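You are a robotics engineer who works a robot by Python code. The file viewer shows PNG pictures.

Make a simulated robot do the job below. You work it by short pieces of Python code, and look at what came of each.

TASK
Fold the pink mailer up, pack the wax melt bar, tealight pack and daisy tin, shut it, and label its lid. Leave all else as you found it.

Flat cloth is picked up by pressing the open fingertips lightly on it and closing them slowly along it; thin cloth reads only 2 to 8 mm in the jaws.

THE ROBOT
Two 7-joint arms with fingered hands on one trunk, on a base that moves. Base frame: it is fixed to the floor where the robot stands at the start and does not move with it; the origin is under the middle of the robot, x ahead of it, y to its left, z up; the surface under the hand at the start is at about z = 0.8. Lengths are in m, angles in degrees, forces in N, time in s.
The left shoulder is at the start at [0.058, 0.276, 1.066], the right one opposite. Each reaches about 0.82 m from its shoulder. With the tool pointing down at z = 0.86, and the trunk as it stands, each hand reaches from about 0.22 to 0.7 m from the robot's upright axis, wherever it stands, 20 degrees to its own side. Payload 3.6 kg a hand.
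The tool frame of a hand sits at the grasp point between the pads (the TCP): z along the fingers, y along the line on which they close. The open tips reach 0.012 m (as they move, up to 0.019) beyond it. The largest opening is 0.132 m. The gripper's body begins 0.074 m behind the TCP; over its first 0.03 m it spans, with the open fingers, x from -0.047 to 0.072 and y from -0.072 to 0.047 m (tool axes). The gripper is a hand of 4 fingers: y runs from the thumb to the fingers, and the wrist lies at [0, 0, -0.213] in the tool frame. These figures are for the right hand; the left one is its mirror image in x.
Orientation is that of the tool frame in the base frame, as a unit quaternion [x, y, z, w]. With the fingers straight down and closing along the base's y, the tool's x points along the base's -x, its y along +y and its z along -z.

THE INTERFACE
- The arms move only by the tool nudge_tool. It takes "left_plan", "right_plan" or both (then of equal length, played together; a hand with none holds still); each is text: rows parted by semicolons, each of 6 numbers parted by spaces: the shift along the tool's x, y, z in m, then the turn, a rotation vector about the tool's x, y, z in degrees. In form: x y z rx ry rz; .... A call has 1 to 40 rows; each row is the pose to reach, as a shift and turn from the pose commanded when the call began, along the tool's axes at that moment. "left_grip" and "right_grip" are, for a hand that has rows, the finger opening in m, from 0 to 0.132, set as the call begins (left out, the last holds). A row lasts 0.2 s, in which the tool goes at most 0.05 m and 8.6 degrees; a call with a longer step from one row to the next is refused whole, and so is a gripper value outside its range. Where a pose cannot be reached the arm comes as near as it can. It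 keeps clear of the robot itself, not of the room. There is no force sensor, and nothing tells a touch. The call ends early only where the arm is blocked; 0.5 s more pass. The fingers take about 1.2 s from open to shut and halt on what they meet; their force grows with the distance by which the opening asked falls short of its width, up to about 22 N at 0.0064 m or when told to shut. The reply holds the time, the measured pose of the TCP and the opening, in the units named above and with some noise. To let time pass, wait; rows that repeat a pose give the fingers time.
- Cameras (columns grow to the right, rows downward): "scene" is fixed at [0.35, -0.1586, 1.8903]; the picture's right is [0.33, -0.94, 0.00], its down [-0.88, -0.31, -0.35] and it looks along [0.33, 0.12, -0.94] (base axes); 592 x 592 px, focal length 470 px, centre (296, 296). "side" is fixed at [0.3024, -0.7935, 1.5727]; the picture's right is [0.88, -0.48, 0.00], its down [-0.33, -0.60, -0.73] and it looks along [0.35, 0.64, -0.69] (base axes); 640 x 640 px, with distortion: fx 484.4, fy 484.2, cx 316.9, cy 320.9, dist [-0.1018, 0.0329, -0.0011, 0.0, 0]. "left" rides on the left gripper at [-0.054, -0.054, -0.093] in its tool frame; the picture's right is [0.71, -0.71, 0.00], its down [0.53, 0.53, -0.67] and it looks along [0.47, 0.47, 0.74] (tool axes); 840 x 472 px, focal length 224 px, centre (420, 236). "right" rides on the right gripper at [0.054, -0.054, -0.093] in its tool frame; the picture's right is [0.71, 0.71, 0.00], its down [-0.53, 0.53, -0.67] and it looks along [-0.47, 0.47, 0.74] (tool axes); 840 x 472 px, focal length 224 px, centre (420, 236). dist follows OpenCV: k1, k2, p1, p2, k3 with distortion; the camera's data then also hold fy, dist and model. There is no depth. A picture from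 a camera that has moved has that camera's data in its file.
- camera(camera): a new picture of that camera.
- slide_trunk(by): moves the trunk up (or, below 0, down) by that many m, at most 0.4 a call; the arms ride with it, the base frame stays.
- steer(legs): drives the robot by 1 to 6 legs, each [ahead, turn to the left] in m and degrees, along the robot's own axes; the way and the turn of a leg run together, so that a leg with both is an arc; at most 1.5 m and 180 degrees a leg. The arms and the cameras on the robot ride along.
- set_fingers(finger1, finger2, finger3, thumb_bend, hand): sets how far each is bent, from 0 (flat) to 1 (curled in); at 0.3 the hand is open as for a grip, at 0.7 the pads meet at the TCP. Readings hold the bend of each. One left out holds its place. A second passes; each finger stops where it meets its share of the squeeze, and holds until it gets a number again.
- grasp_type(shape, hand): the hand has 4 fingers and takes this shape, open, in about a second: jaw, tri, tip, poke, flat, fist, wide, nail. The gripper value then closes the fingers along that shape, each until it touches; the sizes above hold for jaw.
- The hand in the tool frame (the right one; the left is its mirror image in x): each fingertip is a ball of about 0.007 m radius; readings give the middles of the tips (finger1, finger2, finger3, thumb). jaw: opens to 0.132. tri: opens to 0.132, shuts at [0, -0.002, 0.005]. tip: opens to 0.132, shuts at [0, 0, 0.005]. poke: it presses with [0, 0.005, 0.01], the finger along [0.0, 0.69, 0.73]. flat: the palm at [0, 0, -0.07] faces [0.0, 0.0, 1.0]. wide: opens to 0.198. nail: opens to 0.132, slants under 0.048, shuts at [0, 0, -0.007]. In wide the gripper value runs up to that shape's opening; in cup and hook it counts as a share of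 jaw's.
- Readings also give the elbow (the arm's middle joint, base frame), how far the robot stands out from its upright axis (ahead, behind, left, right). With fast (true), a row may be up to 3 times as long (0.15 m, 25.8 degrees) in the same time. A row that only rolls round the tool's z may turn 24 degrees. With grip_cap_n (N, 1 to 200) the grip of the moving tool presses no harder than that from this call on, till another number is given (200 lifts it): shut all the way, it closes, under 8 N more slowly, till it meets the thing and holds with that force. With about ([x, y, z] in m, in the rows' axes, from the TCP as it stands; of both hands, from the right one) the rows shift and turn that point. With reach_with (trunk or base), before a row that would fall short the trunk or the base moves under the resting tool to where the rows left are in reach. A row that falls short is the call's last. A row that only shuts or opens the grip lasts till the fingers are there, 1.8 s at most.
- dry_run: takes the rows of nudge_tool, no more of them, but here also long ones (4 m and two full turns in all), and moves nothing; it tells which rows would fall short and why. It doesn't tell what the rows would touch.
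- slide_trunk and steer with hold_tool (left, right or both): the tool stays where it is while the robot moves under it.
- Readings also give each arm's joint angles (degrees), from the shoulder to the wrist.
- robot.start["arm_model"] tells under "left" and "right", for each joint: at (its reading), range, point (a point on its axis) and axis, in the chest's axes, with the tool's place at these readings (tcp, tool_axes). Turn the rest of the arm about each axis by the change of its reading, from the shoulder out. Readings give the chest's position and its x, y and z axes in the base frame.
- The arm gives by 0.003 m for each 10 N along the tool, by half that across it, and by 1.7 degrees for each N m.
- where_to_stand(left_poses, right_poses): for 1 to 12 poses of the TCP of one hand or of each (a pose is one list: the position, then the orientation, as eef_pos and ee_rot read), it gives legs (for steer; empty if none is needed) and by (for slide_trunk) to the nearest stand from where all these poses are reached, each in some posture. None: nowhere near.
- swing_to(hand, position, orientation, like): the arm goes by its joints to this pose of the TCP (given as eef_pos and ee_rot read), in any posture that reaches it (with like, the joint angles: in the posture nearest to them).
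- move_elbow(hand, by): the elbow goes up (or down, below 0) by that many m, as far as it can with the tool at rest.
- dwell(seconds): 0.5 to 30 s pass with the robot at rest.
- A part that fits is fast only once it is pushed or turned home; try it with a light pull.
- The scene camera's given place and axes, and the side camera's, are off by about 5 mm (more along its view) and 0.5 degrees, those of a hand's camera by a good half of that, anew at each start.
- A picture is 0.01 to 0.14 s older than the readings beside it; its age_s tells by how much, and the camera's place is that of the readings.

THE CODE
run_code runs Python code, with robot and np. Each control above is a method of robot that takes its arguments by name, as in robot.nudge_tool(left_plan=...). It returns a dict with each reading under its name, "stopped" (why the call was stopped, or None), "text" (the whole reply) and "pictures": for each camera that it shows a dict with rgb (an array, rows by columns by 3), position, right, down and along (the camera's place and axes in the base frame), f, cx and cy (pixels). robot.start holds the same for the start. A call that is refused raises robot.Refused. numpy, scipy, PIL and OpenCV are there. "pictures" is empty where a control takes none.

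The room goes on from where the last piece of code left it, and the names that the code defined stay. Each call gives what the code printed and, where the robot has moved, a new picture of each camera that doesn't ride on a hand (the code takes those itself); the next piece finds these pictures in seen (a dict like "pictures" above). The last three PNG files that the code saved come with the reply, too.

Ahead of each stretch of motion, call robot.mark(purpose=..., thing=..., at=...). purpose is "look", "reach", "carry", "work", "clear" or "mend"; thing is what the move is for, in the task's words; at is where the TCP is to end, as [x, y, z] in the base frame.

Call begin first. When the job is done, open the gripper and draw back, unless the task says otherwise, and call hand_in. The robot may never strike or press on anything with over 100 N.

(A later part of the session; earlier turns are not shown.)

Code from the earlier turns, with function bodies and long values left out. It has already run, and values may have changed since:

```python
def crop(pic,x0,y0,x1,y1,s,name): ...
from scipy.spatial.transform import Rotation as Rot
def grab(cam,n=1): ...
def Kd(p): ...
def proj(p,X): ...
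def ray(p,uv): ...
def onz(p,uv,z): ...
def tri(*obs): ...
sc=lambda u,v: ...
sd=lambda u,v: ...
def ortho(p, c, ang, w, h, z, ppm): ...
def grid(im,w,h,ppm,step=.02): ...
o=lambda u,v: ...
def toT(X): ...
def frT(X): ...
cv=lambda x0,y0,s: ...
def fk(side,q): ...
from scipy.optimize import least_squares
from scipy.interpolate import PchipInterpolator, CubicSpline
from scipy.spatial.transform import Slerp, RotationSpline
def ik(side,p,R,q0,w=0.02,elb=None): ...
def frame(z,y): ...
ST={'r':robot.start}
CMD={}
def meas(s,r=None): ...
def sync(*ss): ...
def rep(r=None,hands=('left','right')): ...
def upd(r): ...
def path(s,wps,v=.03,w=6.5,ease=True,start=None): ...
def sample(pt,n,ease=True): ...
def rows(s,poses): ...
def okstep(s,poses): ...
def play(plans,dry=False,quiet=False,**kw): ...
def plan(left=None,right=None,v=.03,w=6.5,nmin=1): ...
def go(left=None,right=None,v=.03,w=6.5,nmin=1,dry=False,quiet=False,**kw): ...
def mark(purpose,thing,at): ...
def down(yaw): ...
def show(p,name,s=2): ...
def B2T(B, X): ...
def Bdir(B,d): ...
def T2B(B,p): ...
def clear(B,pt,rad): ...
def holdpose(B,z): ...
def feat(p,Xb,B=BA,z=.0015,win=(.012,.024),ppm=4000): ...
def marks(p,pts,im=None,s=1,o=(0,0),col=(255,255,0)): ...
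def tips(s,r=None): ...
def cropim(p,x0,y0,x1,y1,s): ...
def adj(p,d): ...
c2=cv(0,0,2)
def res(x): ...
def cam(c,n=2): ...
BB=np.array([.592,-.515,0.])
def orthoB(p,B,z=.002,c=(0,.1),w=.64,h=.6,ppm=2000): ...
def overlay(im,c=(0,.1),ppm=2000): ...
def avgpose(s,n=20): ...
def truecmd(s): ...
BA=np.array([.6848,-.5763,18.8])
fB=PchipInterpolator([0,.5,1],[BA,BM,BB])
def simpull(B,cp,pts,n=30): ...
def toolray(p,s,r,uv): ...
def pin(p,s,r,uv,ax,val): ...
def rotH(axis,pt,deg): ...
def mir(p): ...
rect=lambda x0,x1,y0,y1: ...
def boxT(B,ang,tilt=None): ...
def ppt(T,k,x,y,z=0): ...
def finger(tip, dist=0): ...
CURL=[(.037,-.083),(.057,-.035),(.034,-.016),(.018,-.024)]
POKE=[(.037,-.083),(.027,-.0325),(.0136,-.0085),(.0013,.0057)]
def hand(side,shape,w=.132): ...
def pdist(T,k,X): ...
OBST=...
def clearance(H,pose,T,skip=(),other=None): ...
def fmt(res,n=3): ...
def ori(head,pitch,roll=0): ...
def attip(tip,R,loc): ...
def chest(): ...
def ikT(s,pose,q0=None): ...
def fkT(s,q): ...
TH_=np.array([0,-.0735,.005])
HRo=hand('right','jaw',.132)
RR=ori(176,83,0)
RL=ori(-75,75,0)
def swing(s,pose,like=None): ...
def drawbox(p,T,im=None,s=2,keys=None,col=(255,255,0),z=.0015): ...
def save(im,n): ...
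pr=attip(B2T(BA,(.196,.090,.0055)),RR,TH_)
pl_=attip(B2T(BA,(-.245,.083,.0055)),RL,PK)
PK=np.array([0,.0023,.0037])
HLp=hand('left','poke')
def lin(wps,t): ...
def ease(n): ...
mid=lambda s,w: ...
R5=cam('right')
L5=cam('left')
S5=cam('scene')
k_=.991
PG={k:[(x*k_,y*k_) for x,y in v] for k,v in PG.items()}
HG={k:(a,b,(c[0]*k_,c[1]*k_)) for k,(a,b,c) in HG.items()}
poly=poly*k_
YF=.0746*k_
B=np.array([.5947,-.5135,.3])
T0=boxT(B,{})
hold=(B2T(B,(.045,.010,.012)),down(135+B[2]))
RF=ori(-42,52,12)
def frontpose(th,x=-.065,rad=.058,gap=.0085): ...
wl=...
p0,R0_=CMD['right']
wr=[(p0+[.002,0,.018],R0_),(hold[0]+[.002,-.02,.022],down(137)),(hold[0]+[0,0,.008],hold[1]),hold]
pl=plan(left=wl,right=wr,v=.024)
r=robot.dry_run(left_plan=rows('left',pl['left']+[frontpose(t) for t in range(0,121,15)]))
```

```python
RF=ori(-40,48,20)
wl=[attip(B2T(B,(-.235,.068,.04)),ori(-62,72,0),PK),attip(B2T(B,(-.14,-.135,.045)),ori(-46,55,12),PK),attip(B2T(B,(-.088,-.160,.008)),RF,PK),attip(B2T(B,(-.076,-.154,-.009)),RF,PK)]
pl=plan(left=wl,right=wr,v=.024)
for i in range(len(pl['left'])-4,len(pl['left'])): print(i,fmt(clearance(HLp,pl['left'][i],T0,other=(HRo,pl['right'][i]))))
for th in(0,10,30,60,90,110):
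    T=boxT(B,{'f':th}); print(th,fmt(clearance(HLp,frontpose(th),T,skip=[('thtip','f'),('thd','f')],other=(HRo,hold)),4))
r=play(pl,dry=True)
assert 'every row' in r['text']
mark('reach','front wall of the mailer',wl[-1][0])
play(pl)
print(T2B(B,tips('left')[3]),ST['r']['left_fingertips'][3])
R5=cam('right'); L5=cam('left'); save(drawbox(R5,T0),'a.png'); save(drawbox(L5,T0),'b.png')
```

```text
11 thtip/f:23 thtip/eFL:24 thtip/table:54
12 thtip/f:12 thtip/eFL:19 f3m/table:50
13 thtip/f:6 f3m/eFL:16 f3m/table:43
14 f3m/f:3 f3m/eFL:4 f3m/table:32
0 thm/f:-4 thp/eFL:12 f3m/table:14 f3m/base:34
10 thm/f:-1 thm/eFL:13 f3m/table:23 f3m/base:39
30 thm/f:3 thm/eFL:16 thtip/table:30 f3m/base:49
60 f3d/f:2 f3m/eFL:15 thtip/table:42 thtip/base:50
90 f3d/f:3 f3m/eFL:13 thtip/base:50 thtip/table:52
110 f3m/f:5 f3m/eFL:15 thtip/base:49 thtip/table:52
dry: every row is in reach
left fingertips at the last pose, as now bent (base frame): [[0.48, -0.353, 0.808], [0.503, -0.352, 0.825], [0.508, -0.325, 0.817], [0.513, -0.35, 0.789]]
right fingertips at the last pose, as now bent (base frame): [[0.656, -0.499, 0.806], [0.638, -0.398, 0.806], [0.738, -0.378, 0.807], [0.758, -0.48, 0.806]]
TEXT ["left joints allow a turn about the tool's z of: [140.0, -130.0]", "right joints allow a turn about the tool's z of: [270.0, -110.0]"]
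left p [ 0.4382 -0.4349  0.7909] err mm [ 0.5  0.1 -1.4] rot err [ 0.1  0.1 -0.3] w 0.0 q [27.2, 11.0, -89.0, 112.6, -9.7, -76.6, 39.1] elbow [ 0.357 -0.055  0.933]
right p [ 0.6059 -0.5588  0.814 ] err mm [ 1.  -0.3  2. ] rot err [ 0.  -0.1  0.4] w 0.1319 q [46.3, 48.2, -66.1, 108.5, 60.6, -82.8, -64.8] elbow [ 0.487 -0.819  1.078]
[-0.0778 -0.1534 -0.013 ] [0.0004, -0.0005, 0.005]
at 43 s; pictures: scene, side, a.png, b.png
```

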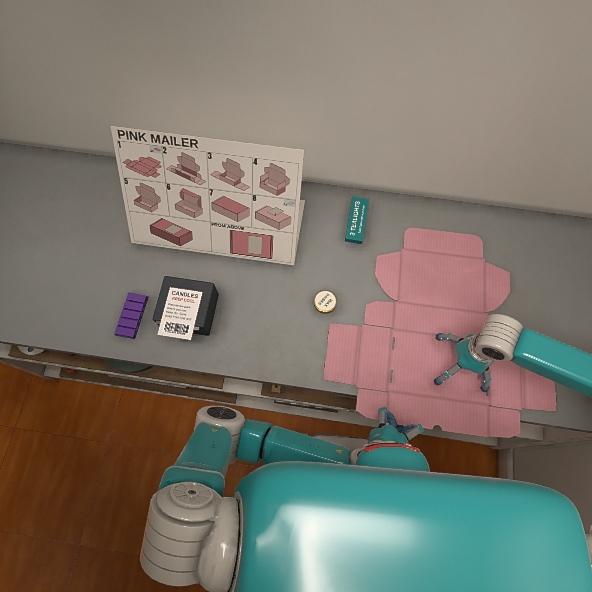

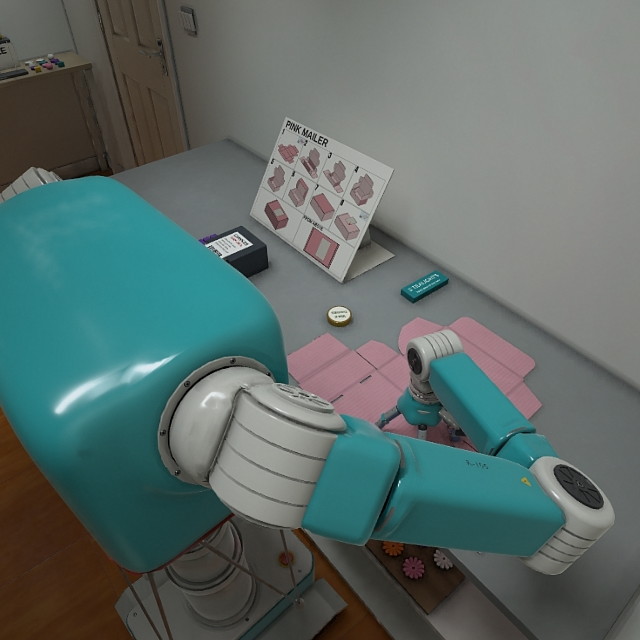

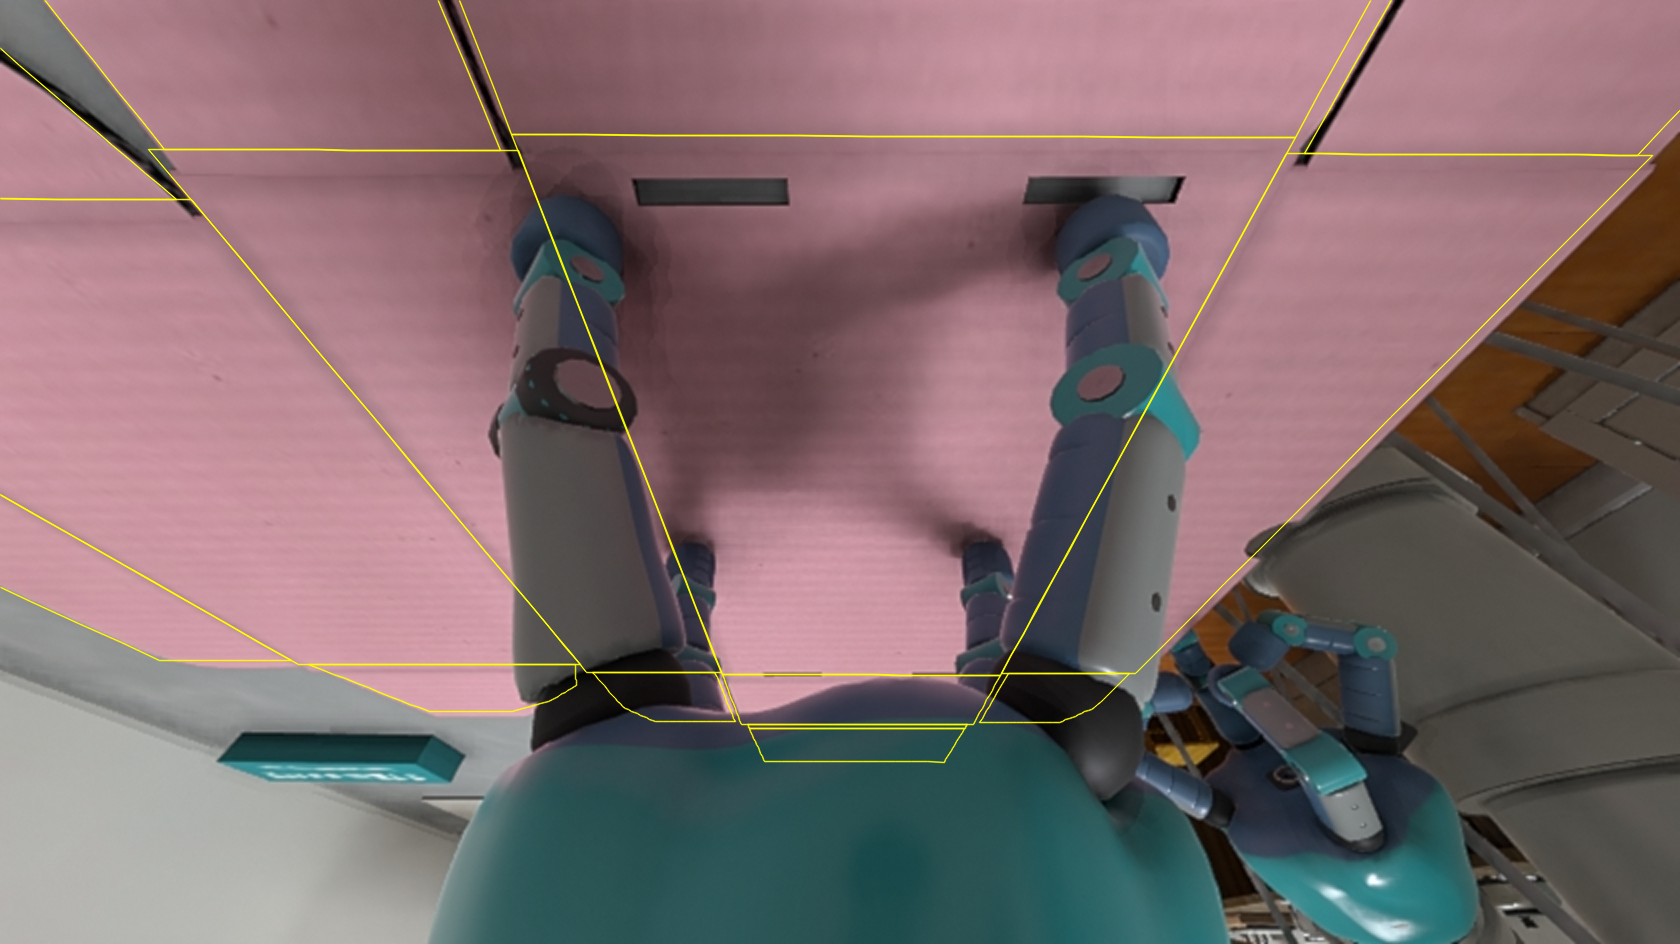

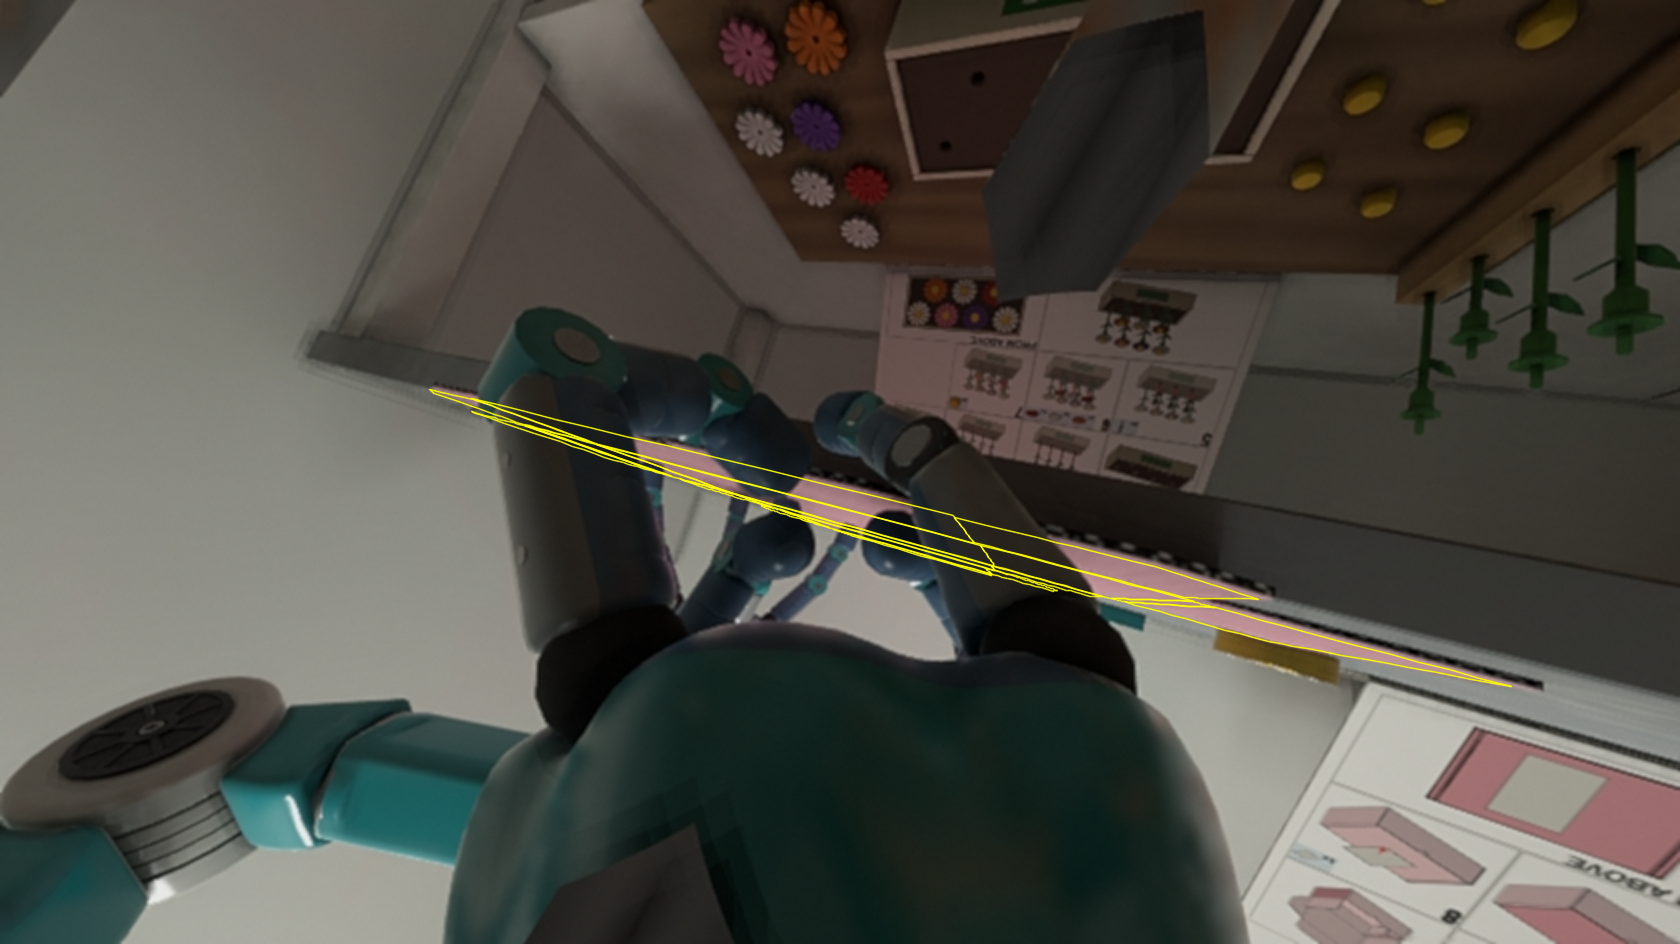

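```python
PK=np.array([0,.0005,.0045])
S5=cam('scene'); D5=cam('side'); tin,e=tri((S5,(325.3,300.3)),(D5,(339.5,313.5))); print(toT(tin),e)
tin=toT(tin); OBST['tin']=((tin[0]-.03,tin[1]-.03,.8),(tin[0]+.03,tin[1]+.03,.82))
ps=[attip(B2T(B,(-.071,-.143,-.008)),RF,PK),attip(B2T(B,(-.067,-.134,-.005)),RF,PK)]+[frontpose(t) for t in (9,20,33,47,61,75,88,99,108,113,115)]
mark('work','front wall of the mailer',ps[-1][0])
play({'left':ps})
rep(hands=('right',)); print(T2B(B,tips('left')[3]),ST['r']['left_fingertips'][3])
T=boxT(B,{'f':115})
R5=cam('right'); L5=cam('left'); save(drawbox(R5,T,keys=['base','f','eFR','eFL']),'a.png'); save(drawbox(L5,T,keys=['base','f','eFR','eFL']),'b.png')
```

```text
[ 0.7061 -0.2301  0.8174] [0.0006, 0.0006]
TEXT ["left joints allow a turn about the tool's z of: [160.0, -90.0]"]
left p [ 0.5333 -0.4458  0.8617] err mm [-1.5  0.7  1. ] rot err [-0.   0.2 -0.3] w 0.0 q [38.7, 9.6, -74.5, 111.4, 7.4, -78.1, 30.9] elbow [ 0.419 -0.068  0.97 ]
right p [ 0.6077 -0.5584  0.8152] err mm [2.8 0.  3.2] rot err [ 0.   0.  -0.1] w 0.1315 q [46.5, 48.0, -65.9, 107.9, 61.0, -82.9, -64.7] elbow [ 0.492 -0.818  1.079]
[-0.0643 -0.0595  0.0626] [-0.0006, 0.0037, 0.0017]
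at 46 s; pictures: scene, side, a.png, b.png
```

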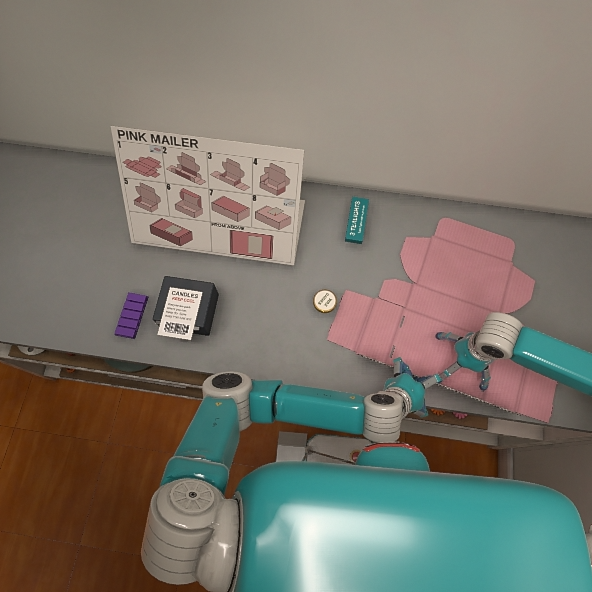

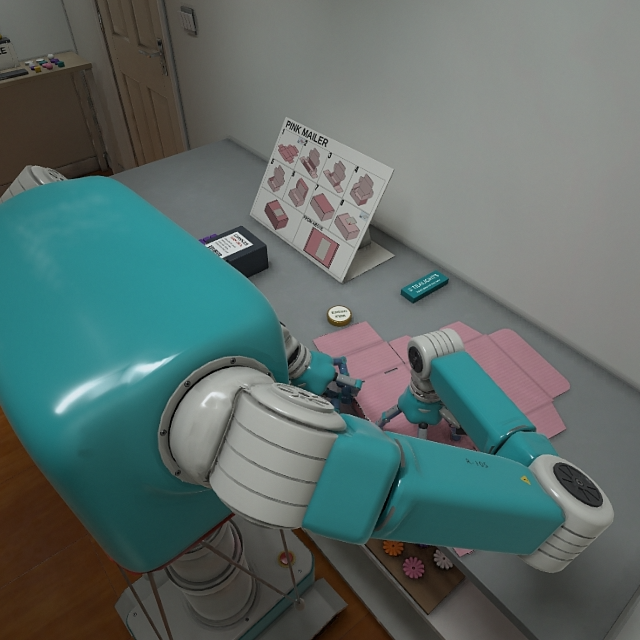

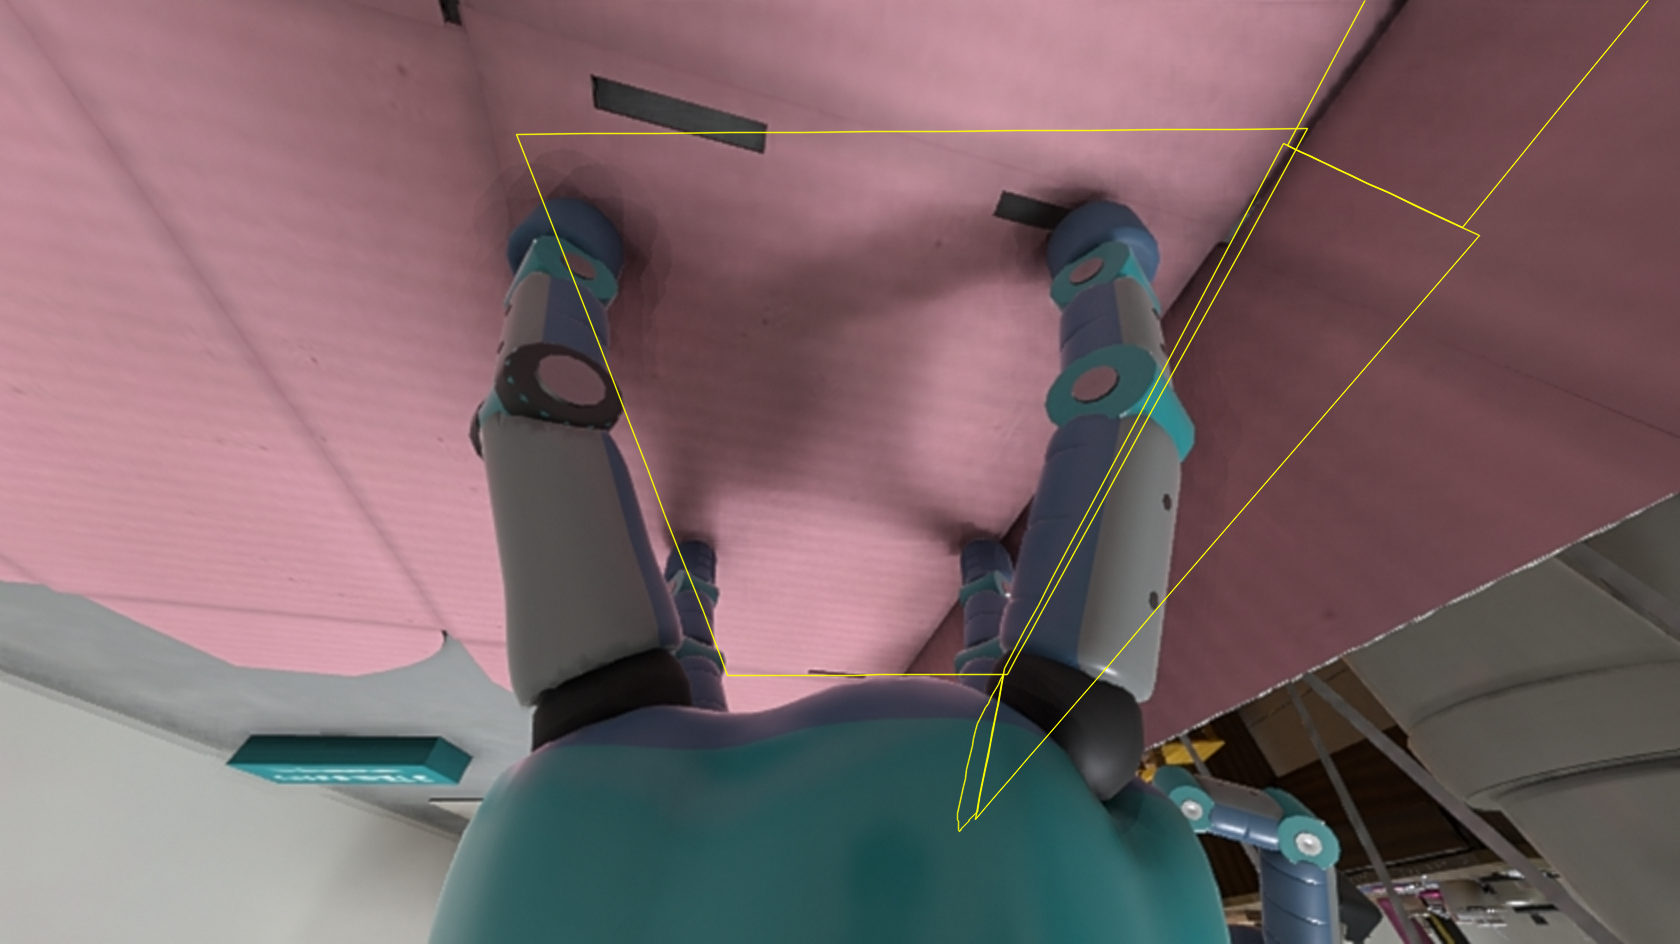

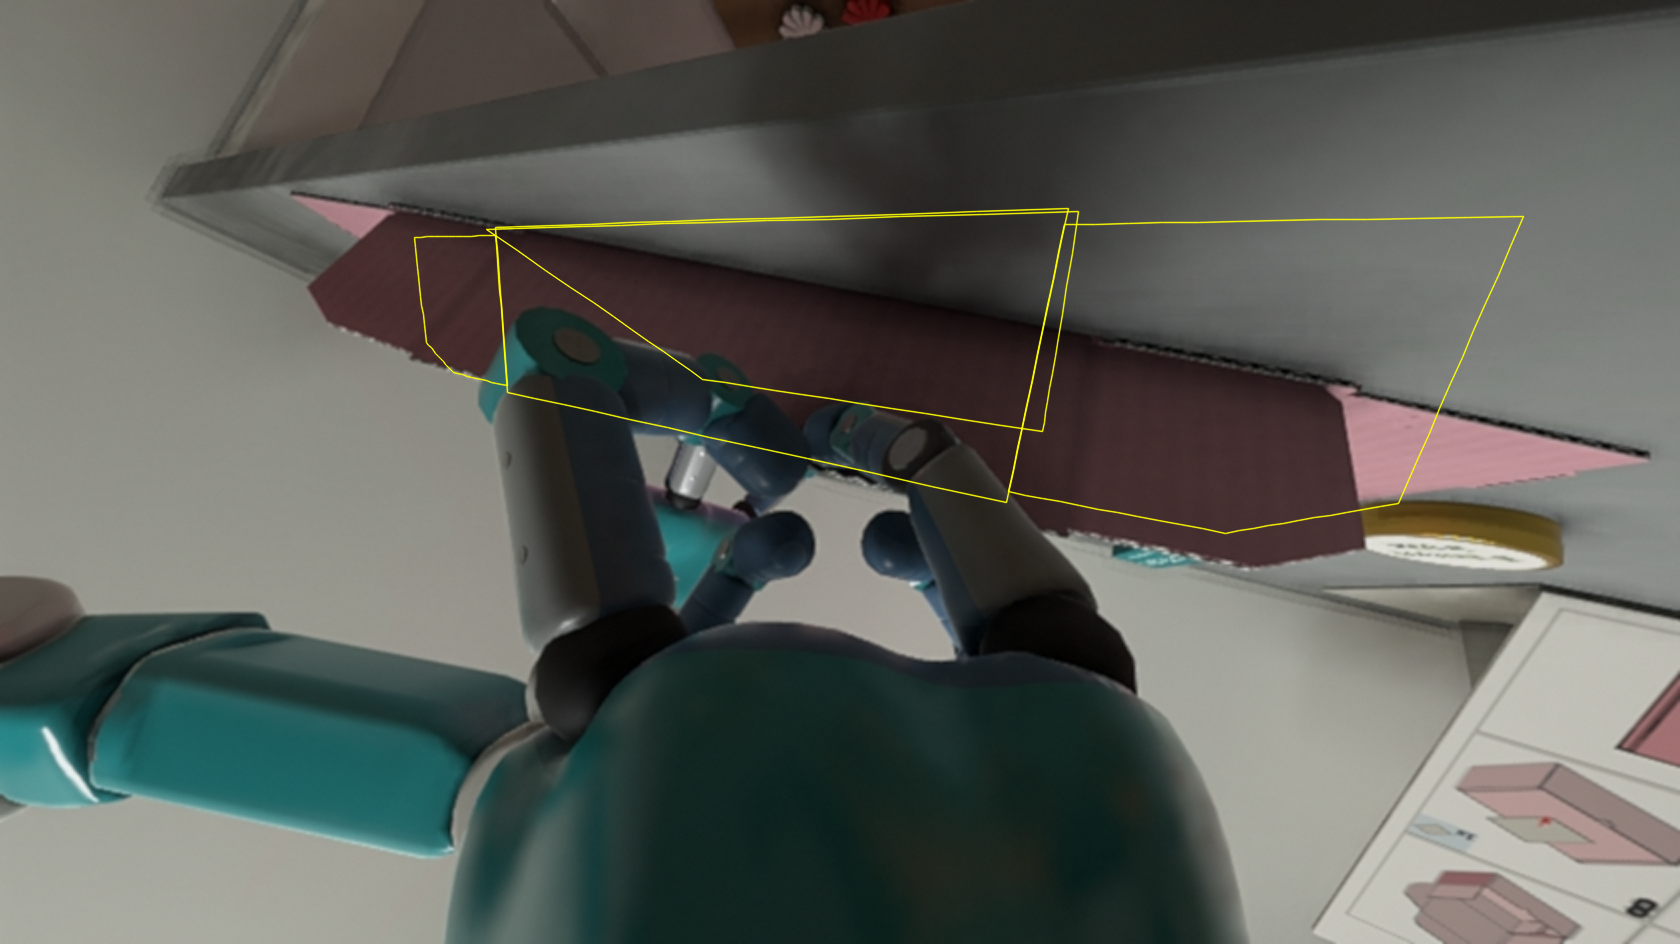

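```python
def fit(obs,B,ang,free,tilt=None,verbose=True):
    def unpack(x):
        B2=np.array(B,float); a=dict(ang); tl=tilt
        for n,v in zip(free,x):
            if n in('u','v'): B2['uv'.index(n)]=v/1000
            elif n=='h': B2[2]=v
            elif n=='tilt': tl=v
            else: a[n]=v
        return B2,a,tl
    def f(x):
        B2,a,tl=unpack(x); T=boxT(B2,a,tl); r=[]
        for o in obs:
            p,k,xy,uv=o[:4]
            if len(xy)==2 and np.ndim(xy)==1:
                X=frT(ppt(T,k,*xy,.0005)); c,v=ray(p,uv); d=X-c; e=d-v*(d@v); K,ds,R,_=Kd(p); r+=list((R@e)[:2]*1000)
            else:
                a_,b_=[frT(ppt(T,k,*q,.0005)) for q in xy]; c,v=ray(p,uv); n=np.cross(b_-a_,v); n/=np.linalg.norm(n); r.append((a_-c)@n*1000)
        return np.array(r)
    x0=[{'u':B[0]*1000,'v':B[1]*1000,'h':B[2],'tilt':tilt or 0.}.get(n,ang.get(n,0.)) for n in free]
    s=least_squares(f,np.array(x0,float)+1e-3,loss='soft_l1',f_scale=2,diff_step=None)
    if verbose: print({n:round(v,1) for n,v in zip(free,s.x)},'res',np.round(s.fun,1))
    B2,a,tl=unpack(s.x); return (B2,a,tl) if 'tilt' in free else (B2,a)
S5=cam('scene',3); SX,SY=.1092,.039
ob=[(R5,'base',(SX,SY),c2(680,114)),(R5,'base',(SX,-SY+.0148),c2(999,203)),(R5,'base',(-SX,-SY),c2(836,674)),
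    (L5,'iL',(-.2626,-.0674),c2(1650,456)),(L5,'iR',(.2626,-.0674),c2(291,192)),(L5,'eFR',(.182,-.128),c2(309,287)),(L5,'eFL',(-.182,-.128),c2(1366,548)),
    (R5,'f',[(-.1,-.1447),(.1,-.1447)],c2(1560,547)),(R5,'f',[(-.1,-.1447),(.1,-.1447)],c2(1230,710))]
B,ANG=fit(ob,[.6,-.52,-14],{'f':70},['u','v','h','f'])
T=boxT(B,ANG); save(drawbox(R5,T),'a.png'); save(drawbox(L5,T),'b.png'); im=drawbox(S5,T,s=5); save(im[1000:2250,1500:2960],'c.png')
print([T2B(B,t) for t in tips('right')],T2B(B,tips('left')[3]),ST['r']['right_fingertips'])
```

```text
{'u': np.float64(624.0), 'v': np.float64(-515.3), 'h': np.float64(-12.9), 'f': np.float64(70.7)} res [ 0.5  0.3 -0.3  0.1  0.1 -1.2 -0.3  1.1 -0.2  2.3 -1.7  1.   0.9  0.7  0.   0.4]
[array([ 0.1069, -0.0438,  0.0091]), array([ 0.007 , -0.0675,  0.0086]), array([-0.016 ,  0.0319,  0.0093]), array([0.0841, 0.0559, 0.0105])] [-0.0441 -0.1016  0.0626] [[0.0719, -0.0004, 0.0061], [-0.0005, 0.0725, 0.0066], [-0.0725, 0.0002, 0.0059], [-0.0001, -0.073, 0.0047]]
at 46 s; pictures: a.png, b.png, c.png
```

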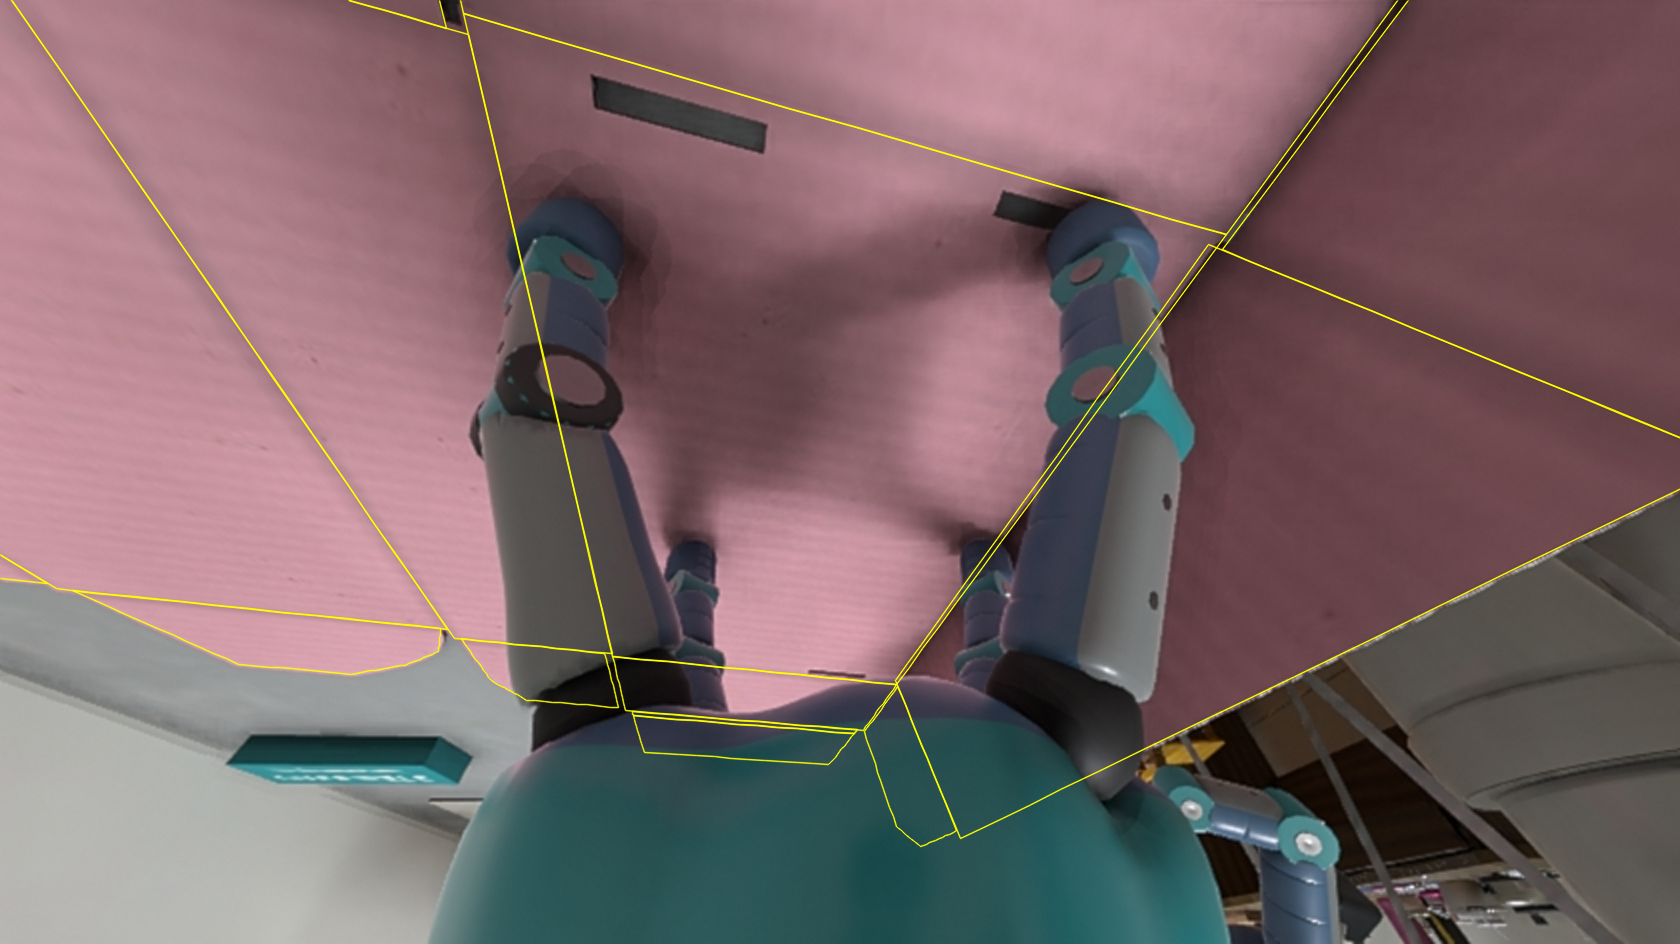

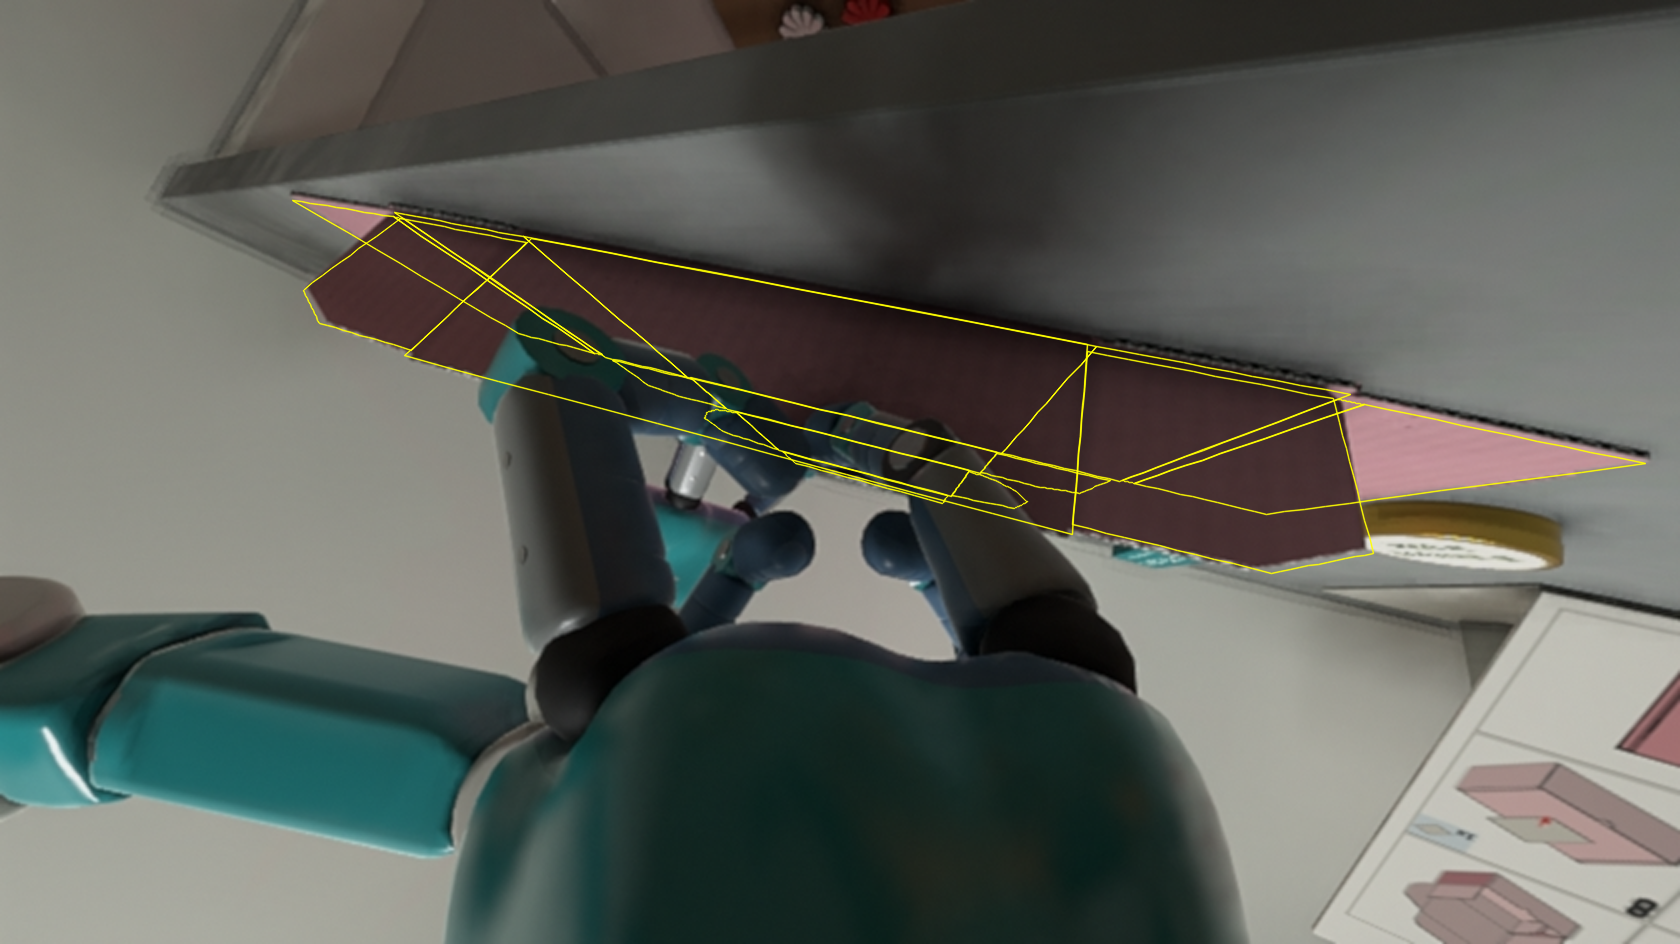

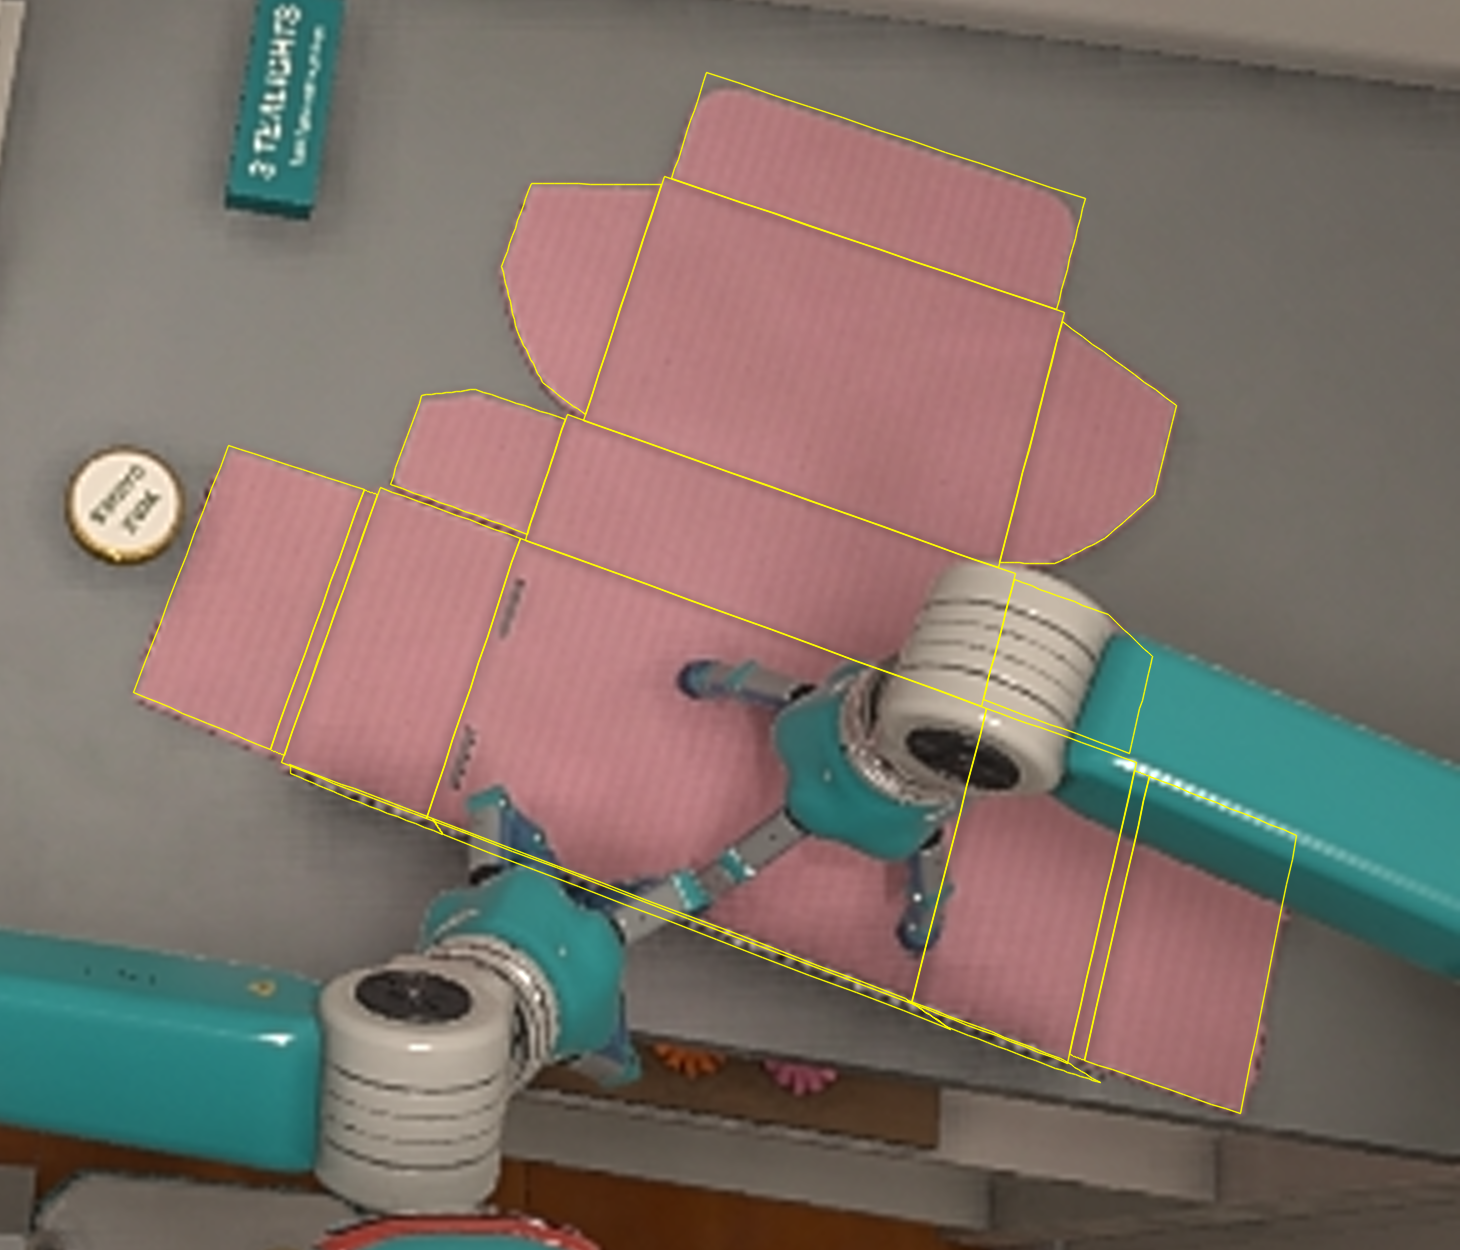

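```python
hold=(B2T(B,(.012,.012,.005)),down(135+B[2]))
RF=ori(-48,48,20)
p0,R0_=CMD['right']
lt=frontpose(42,x=-.012,rad=.057,gap=.010)
wl=[frontpose(58,x=-.04,rad=.064),lt]
pl=plan(left=wl,v=.012); n=len(pl['left'])
pr=plan(right=[(p0+[0,0,.012],R0_),(hold[0]+[0,0,.018],hold[1]),hold],v=.013)['right']
pl={'left':pl['left']+[pl['left'][-1]]*(len(pr)+2-n),'right':[CMD['right']]*2+pr}
r=play(pl,dry=True); assert 'every row' in r['text']
mark('mend','front wall of the mailer',hold[0])
play(pl)
print(T2B(B,tips('left')[3]),ST['r']['left_fingertips'][3],ST['r']['right_fingertips'])
T=boxT(B,{'f':45}); KF=['base','f','eFR','eFL']
R5=cam('right'); L5=cam('left'); save(drawbox(R5,T,keys=KF),'a.png'); save(drawbox(L5,T,keys=KF),'b.png')
```

```text
dry: every row is in reach
left fingertips at the last pose, as now bent (base frame): [[0.553, -0.374, 0.851], [0.575, -0.376, 0.868], [0.584, -0.351, 0.86], [0.585, -0.377, 0.836]]
right fingertips at the last pose, as now bent (base frame): [[0.666, -0.454, 0.798], [0.671, -0.352, 0.799], [0.773, -0.356, 0.799], [0.769, -0.459, 0.799]]
TEXT ["left joints allow a turn about the tool's z of: [140.0, -90.0]", "right joints allow a turn about the tool's z of: [280.0, -120.0]"]
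left p [ 0.5037 -0.4738  0.8351] err mm [-1.  -0.4 -0.1] rot err [-0.1  0.1 -0.1] w 0.0 q [37.5, 7.7, -79.0, 107.5, 7.1, -71.4, 27.6] elbow [ 0.412 -0.08   0.963]
right p [ 0.6334 -0.529   0.8131] err mm [0.4 0.7 8.1] rot err [ 0.2 -0.1  0. ] w 0.1308 q [48.4, 41.3, -64.2, 100.0, 60.6, -84.6, -54.2] elbow [ 0.502 -0.785  1.066]
[-0.0118 -0.1237  0.0312] [0.0002, -0.0003, 0.0051] [[0.0738, 0.0, 0.0041], [0.0005, 0.0732, 0.0054], [-0.0736, 0.0007, 0.0052], [0.0005, -0.0748, 0.0051]]
at 48 s; pictures: scene, side, a.png, b.png
```

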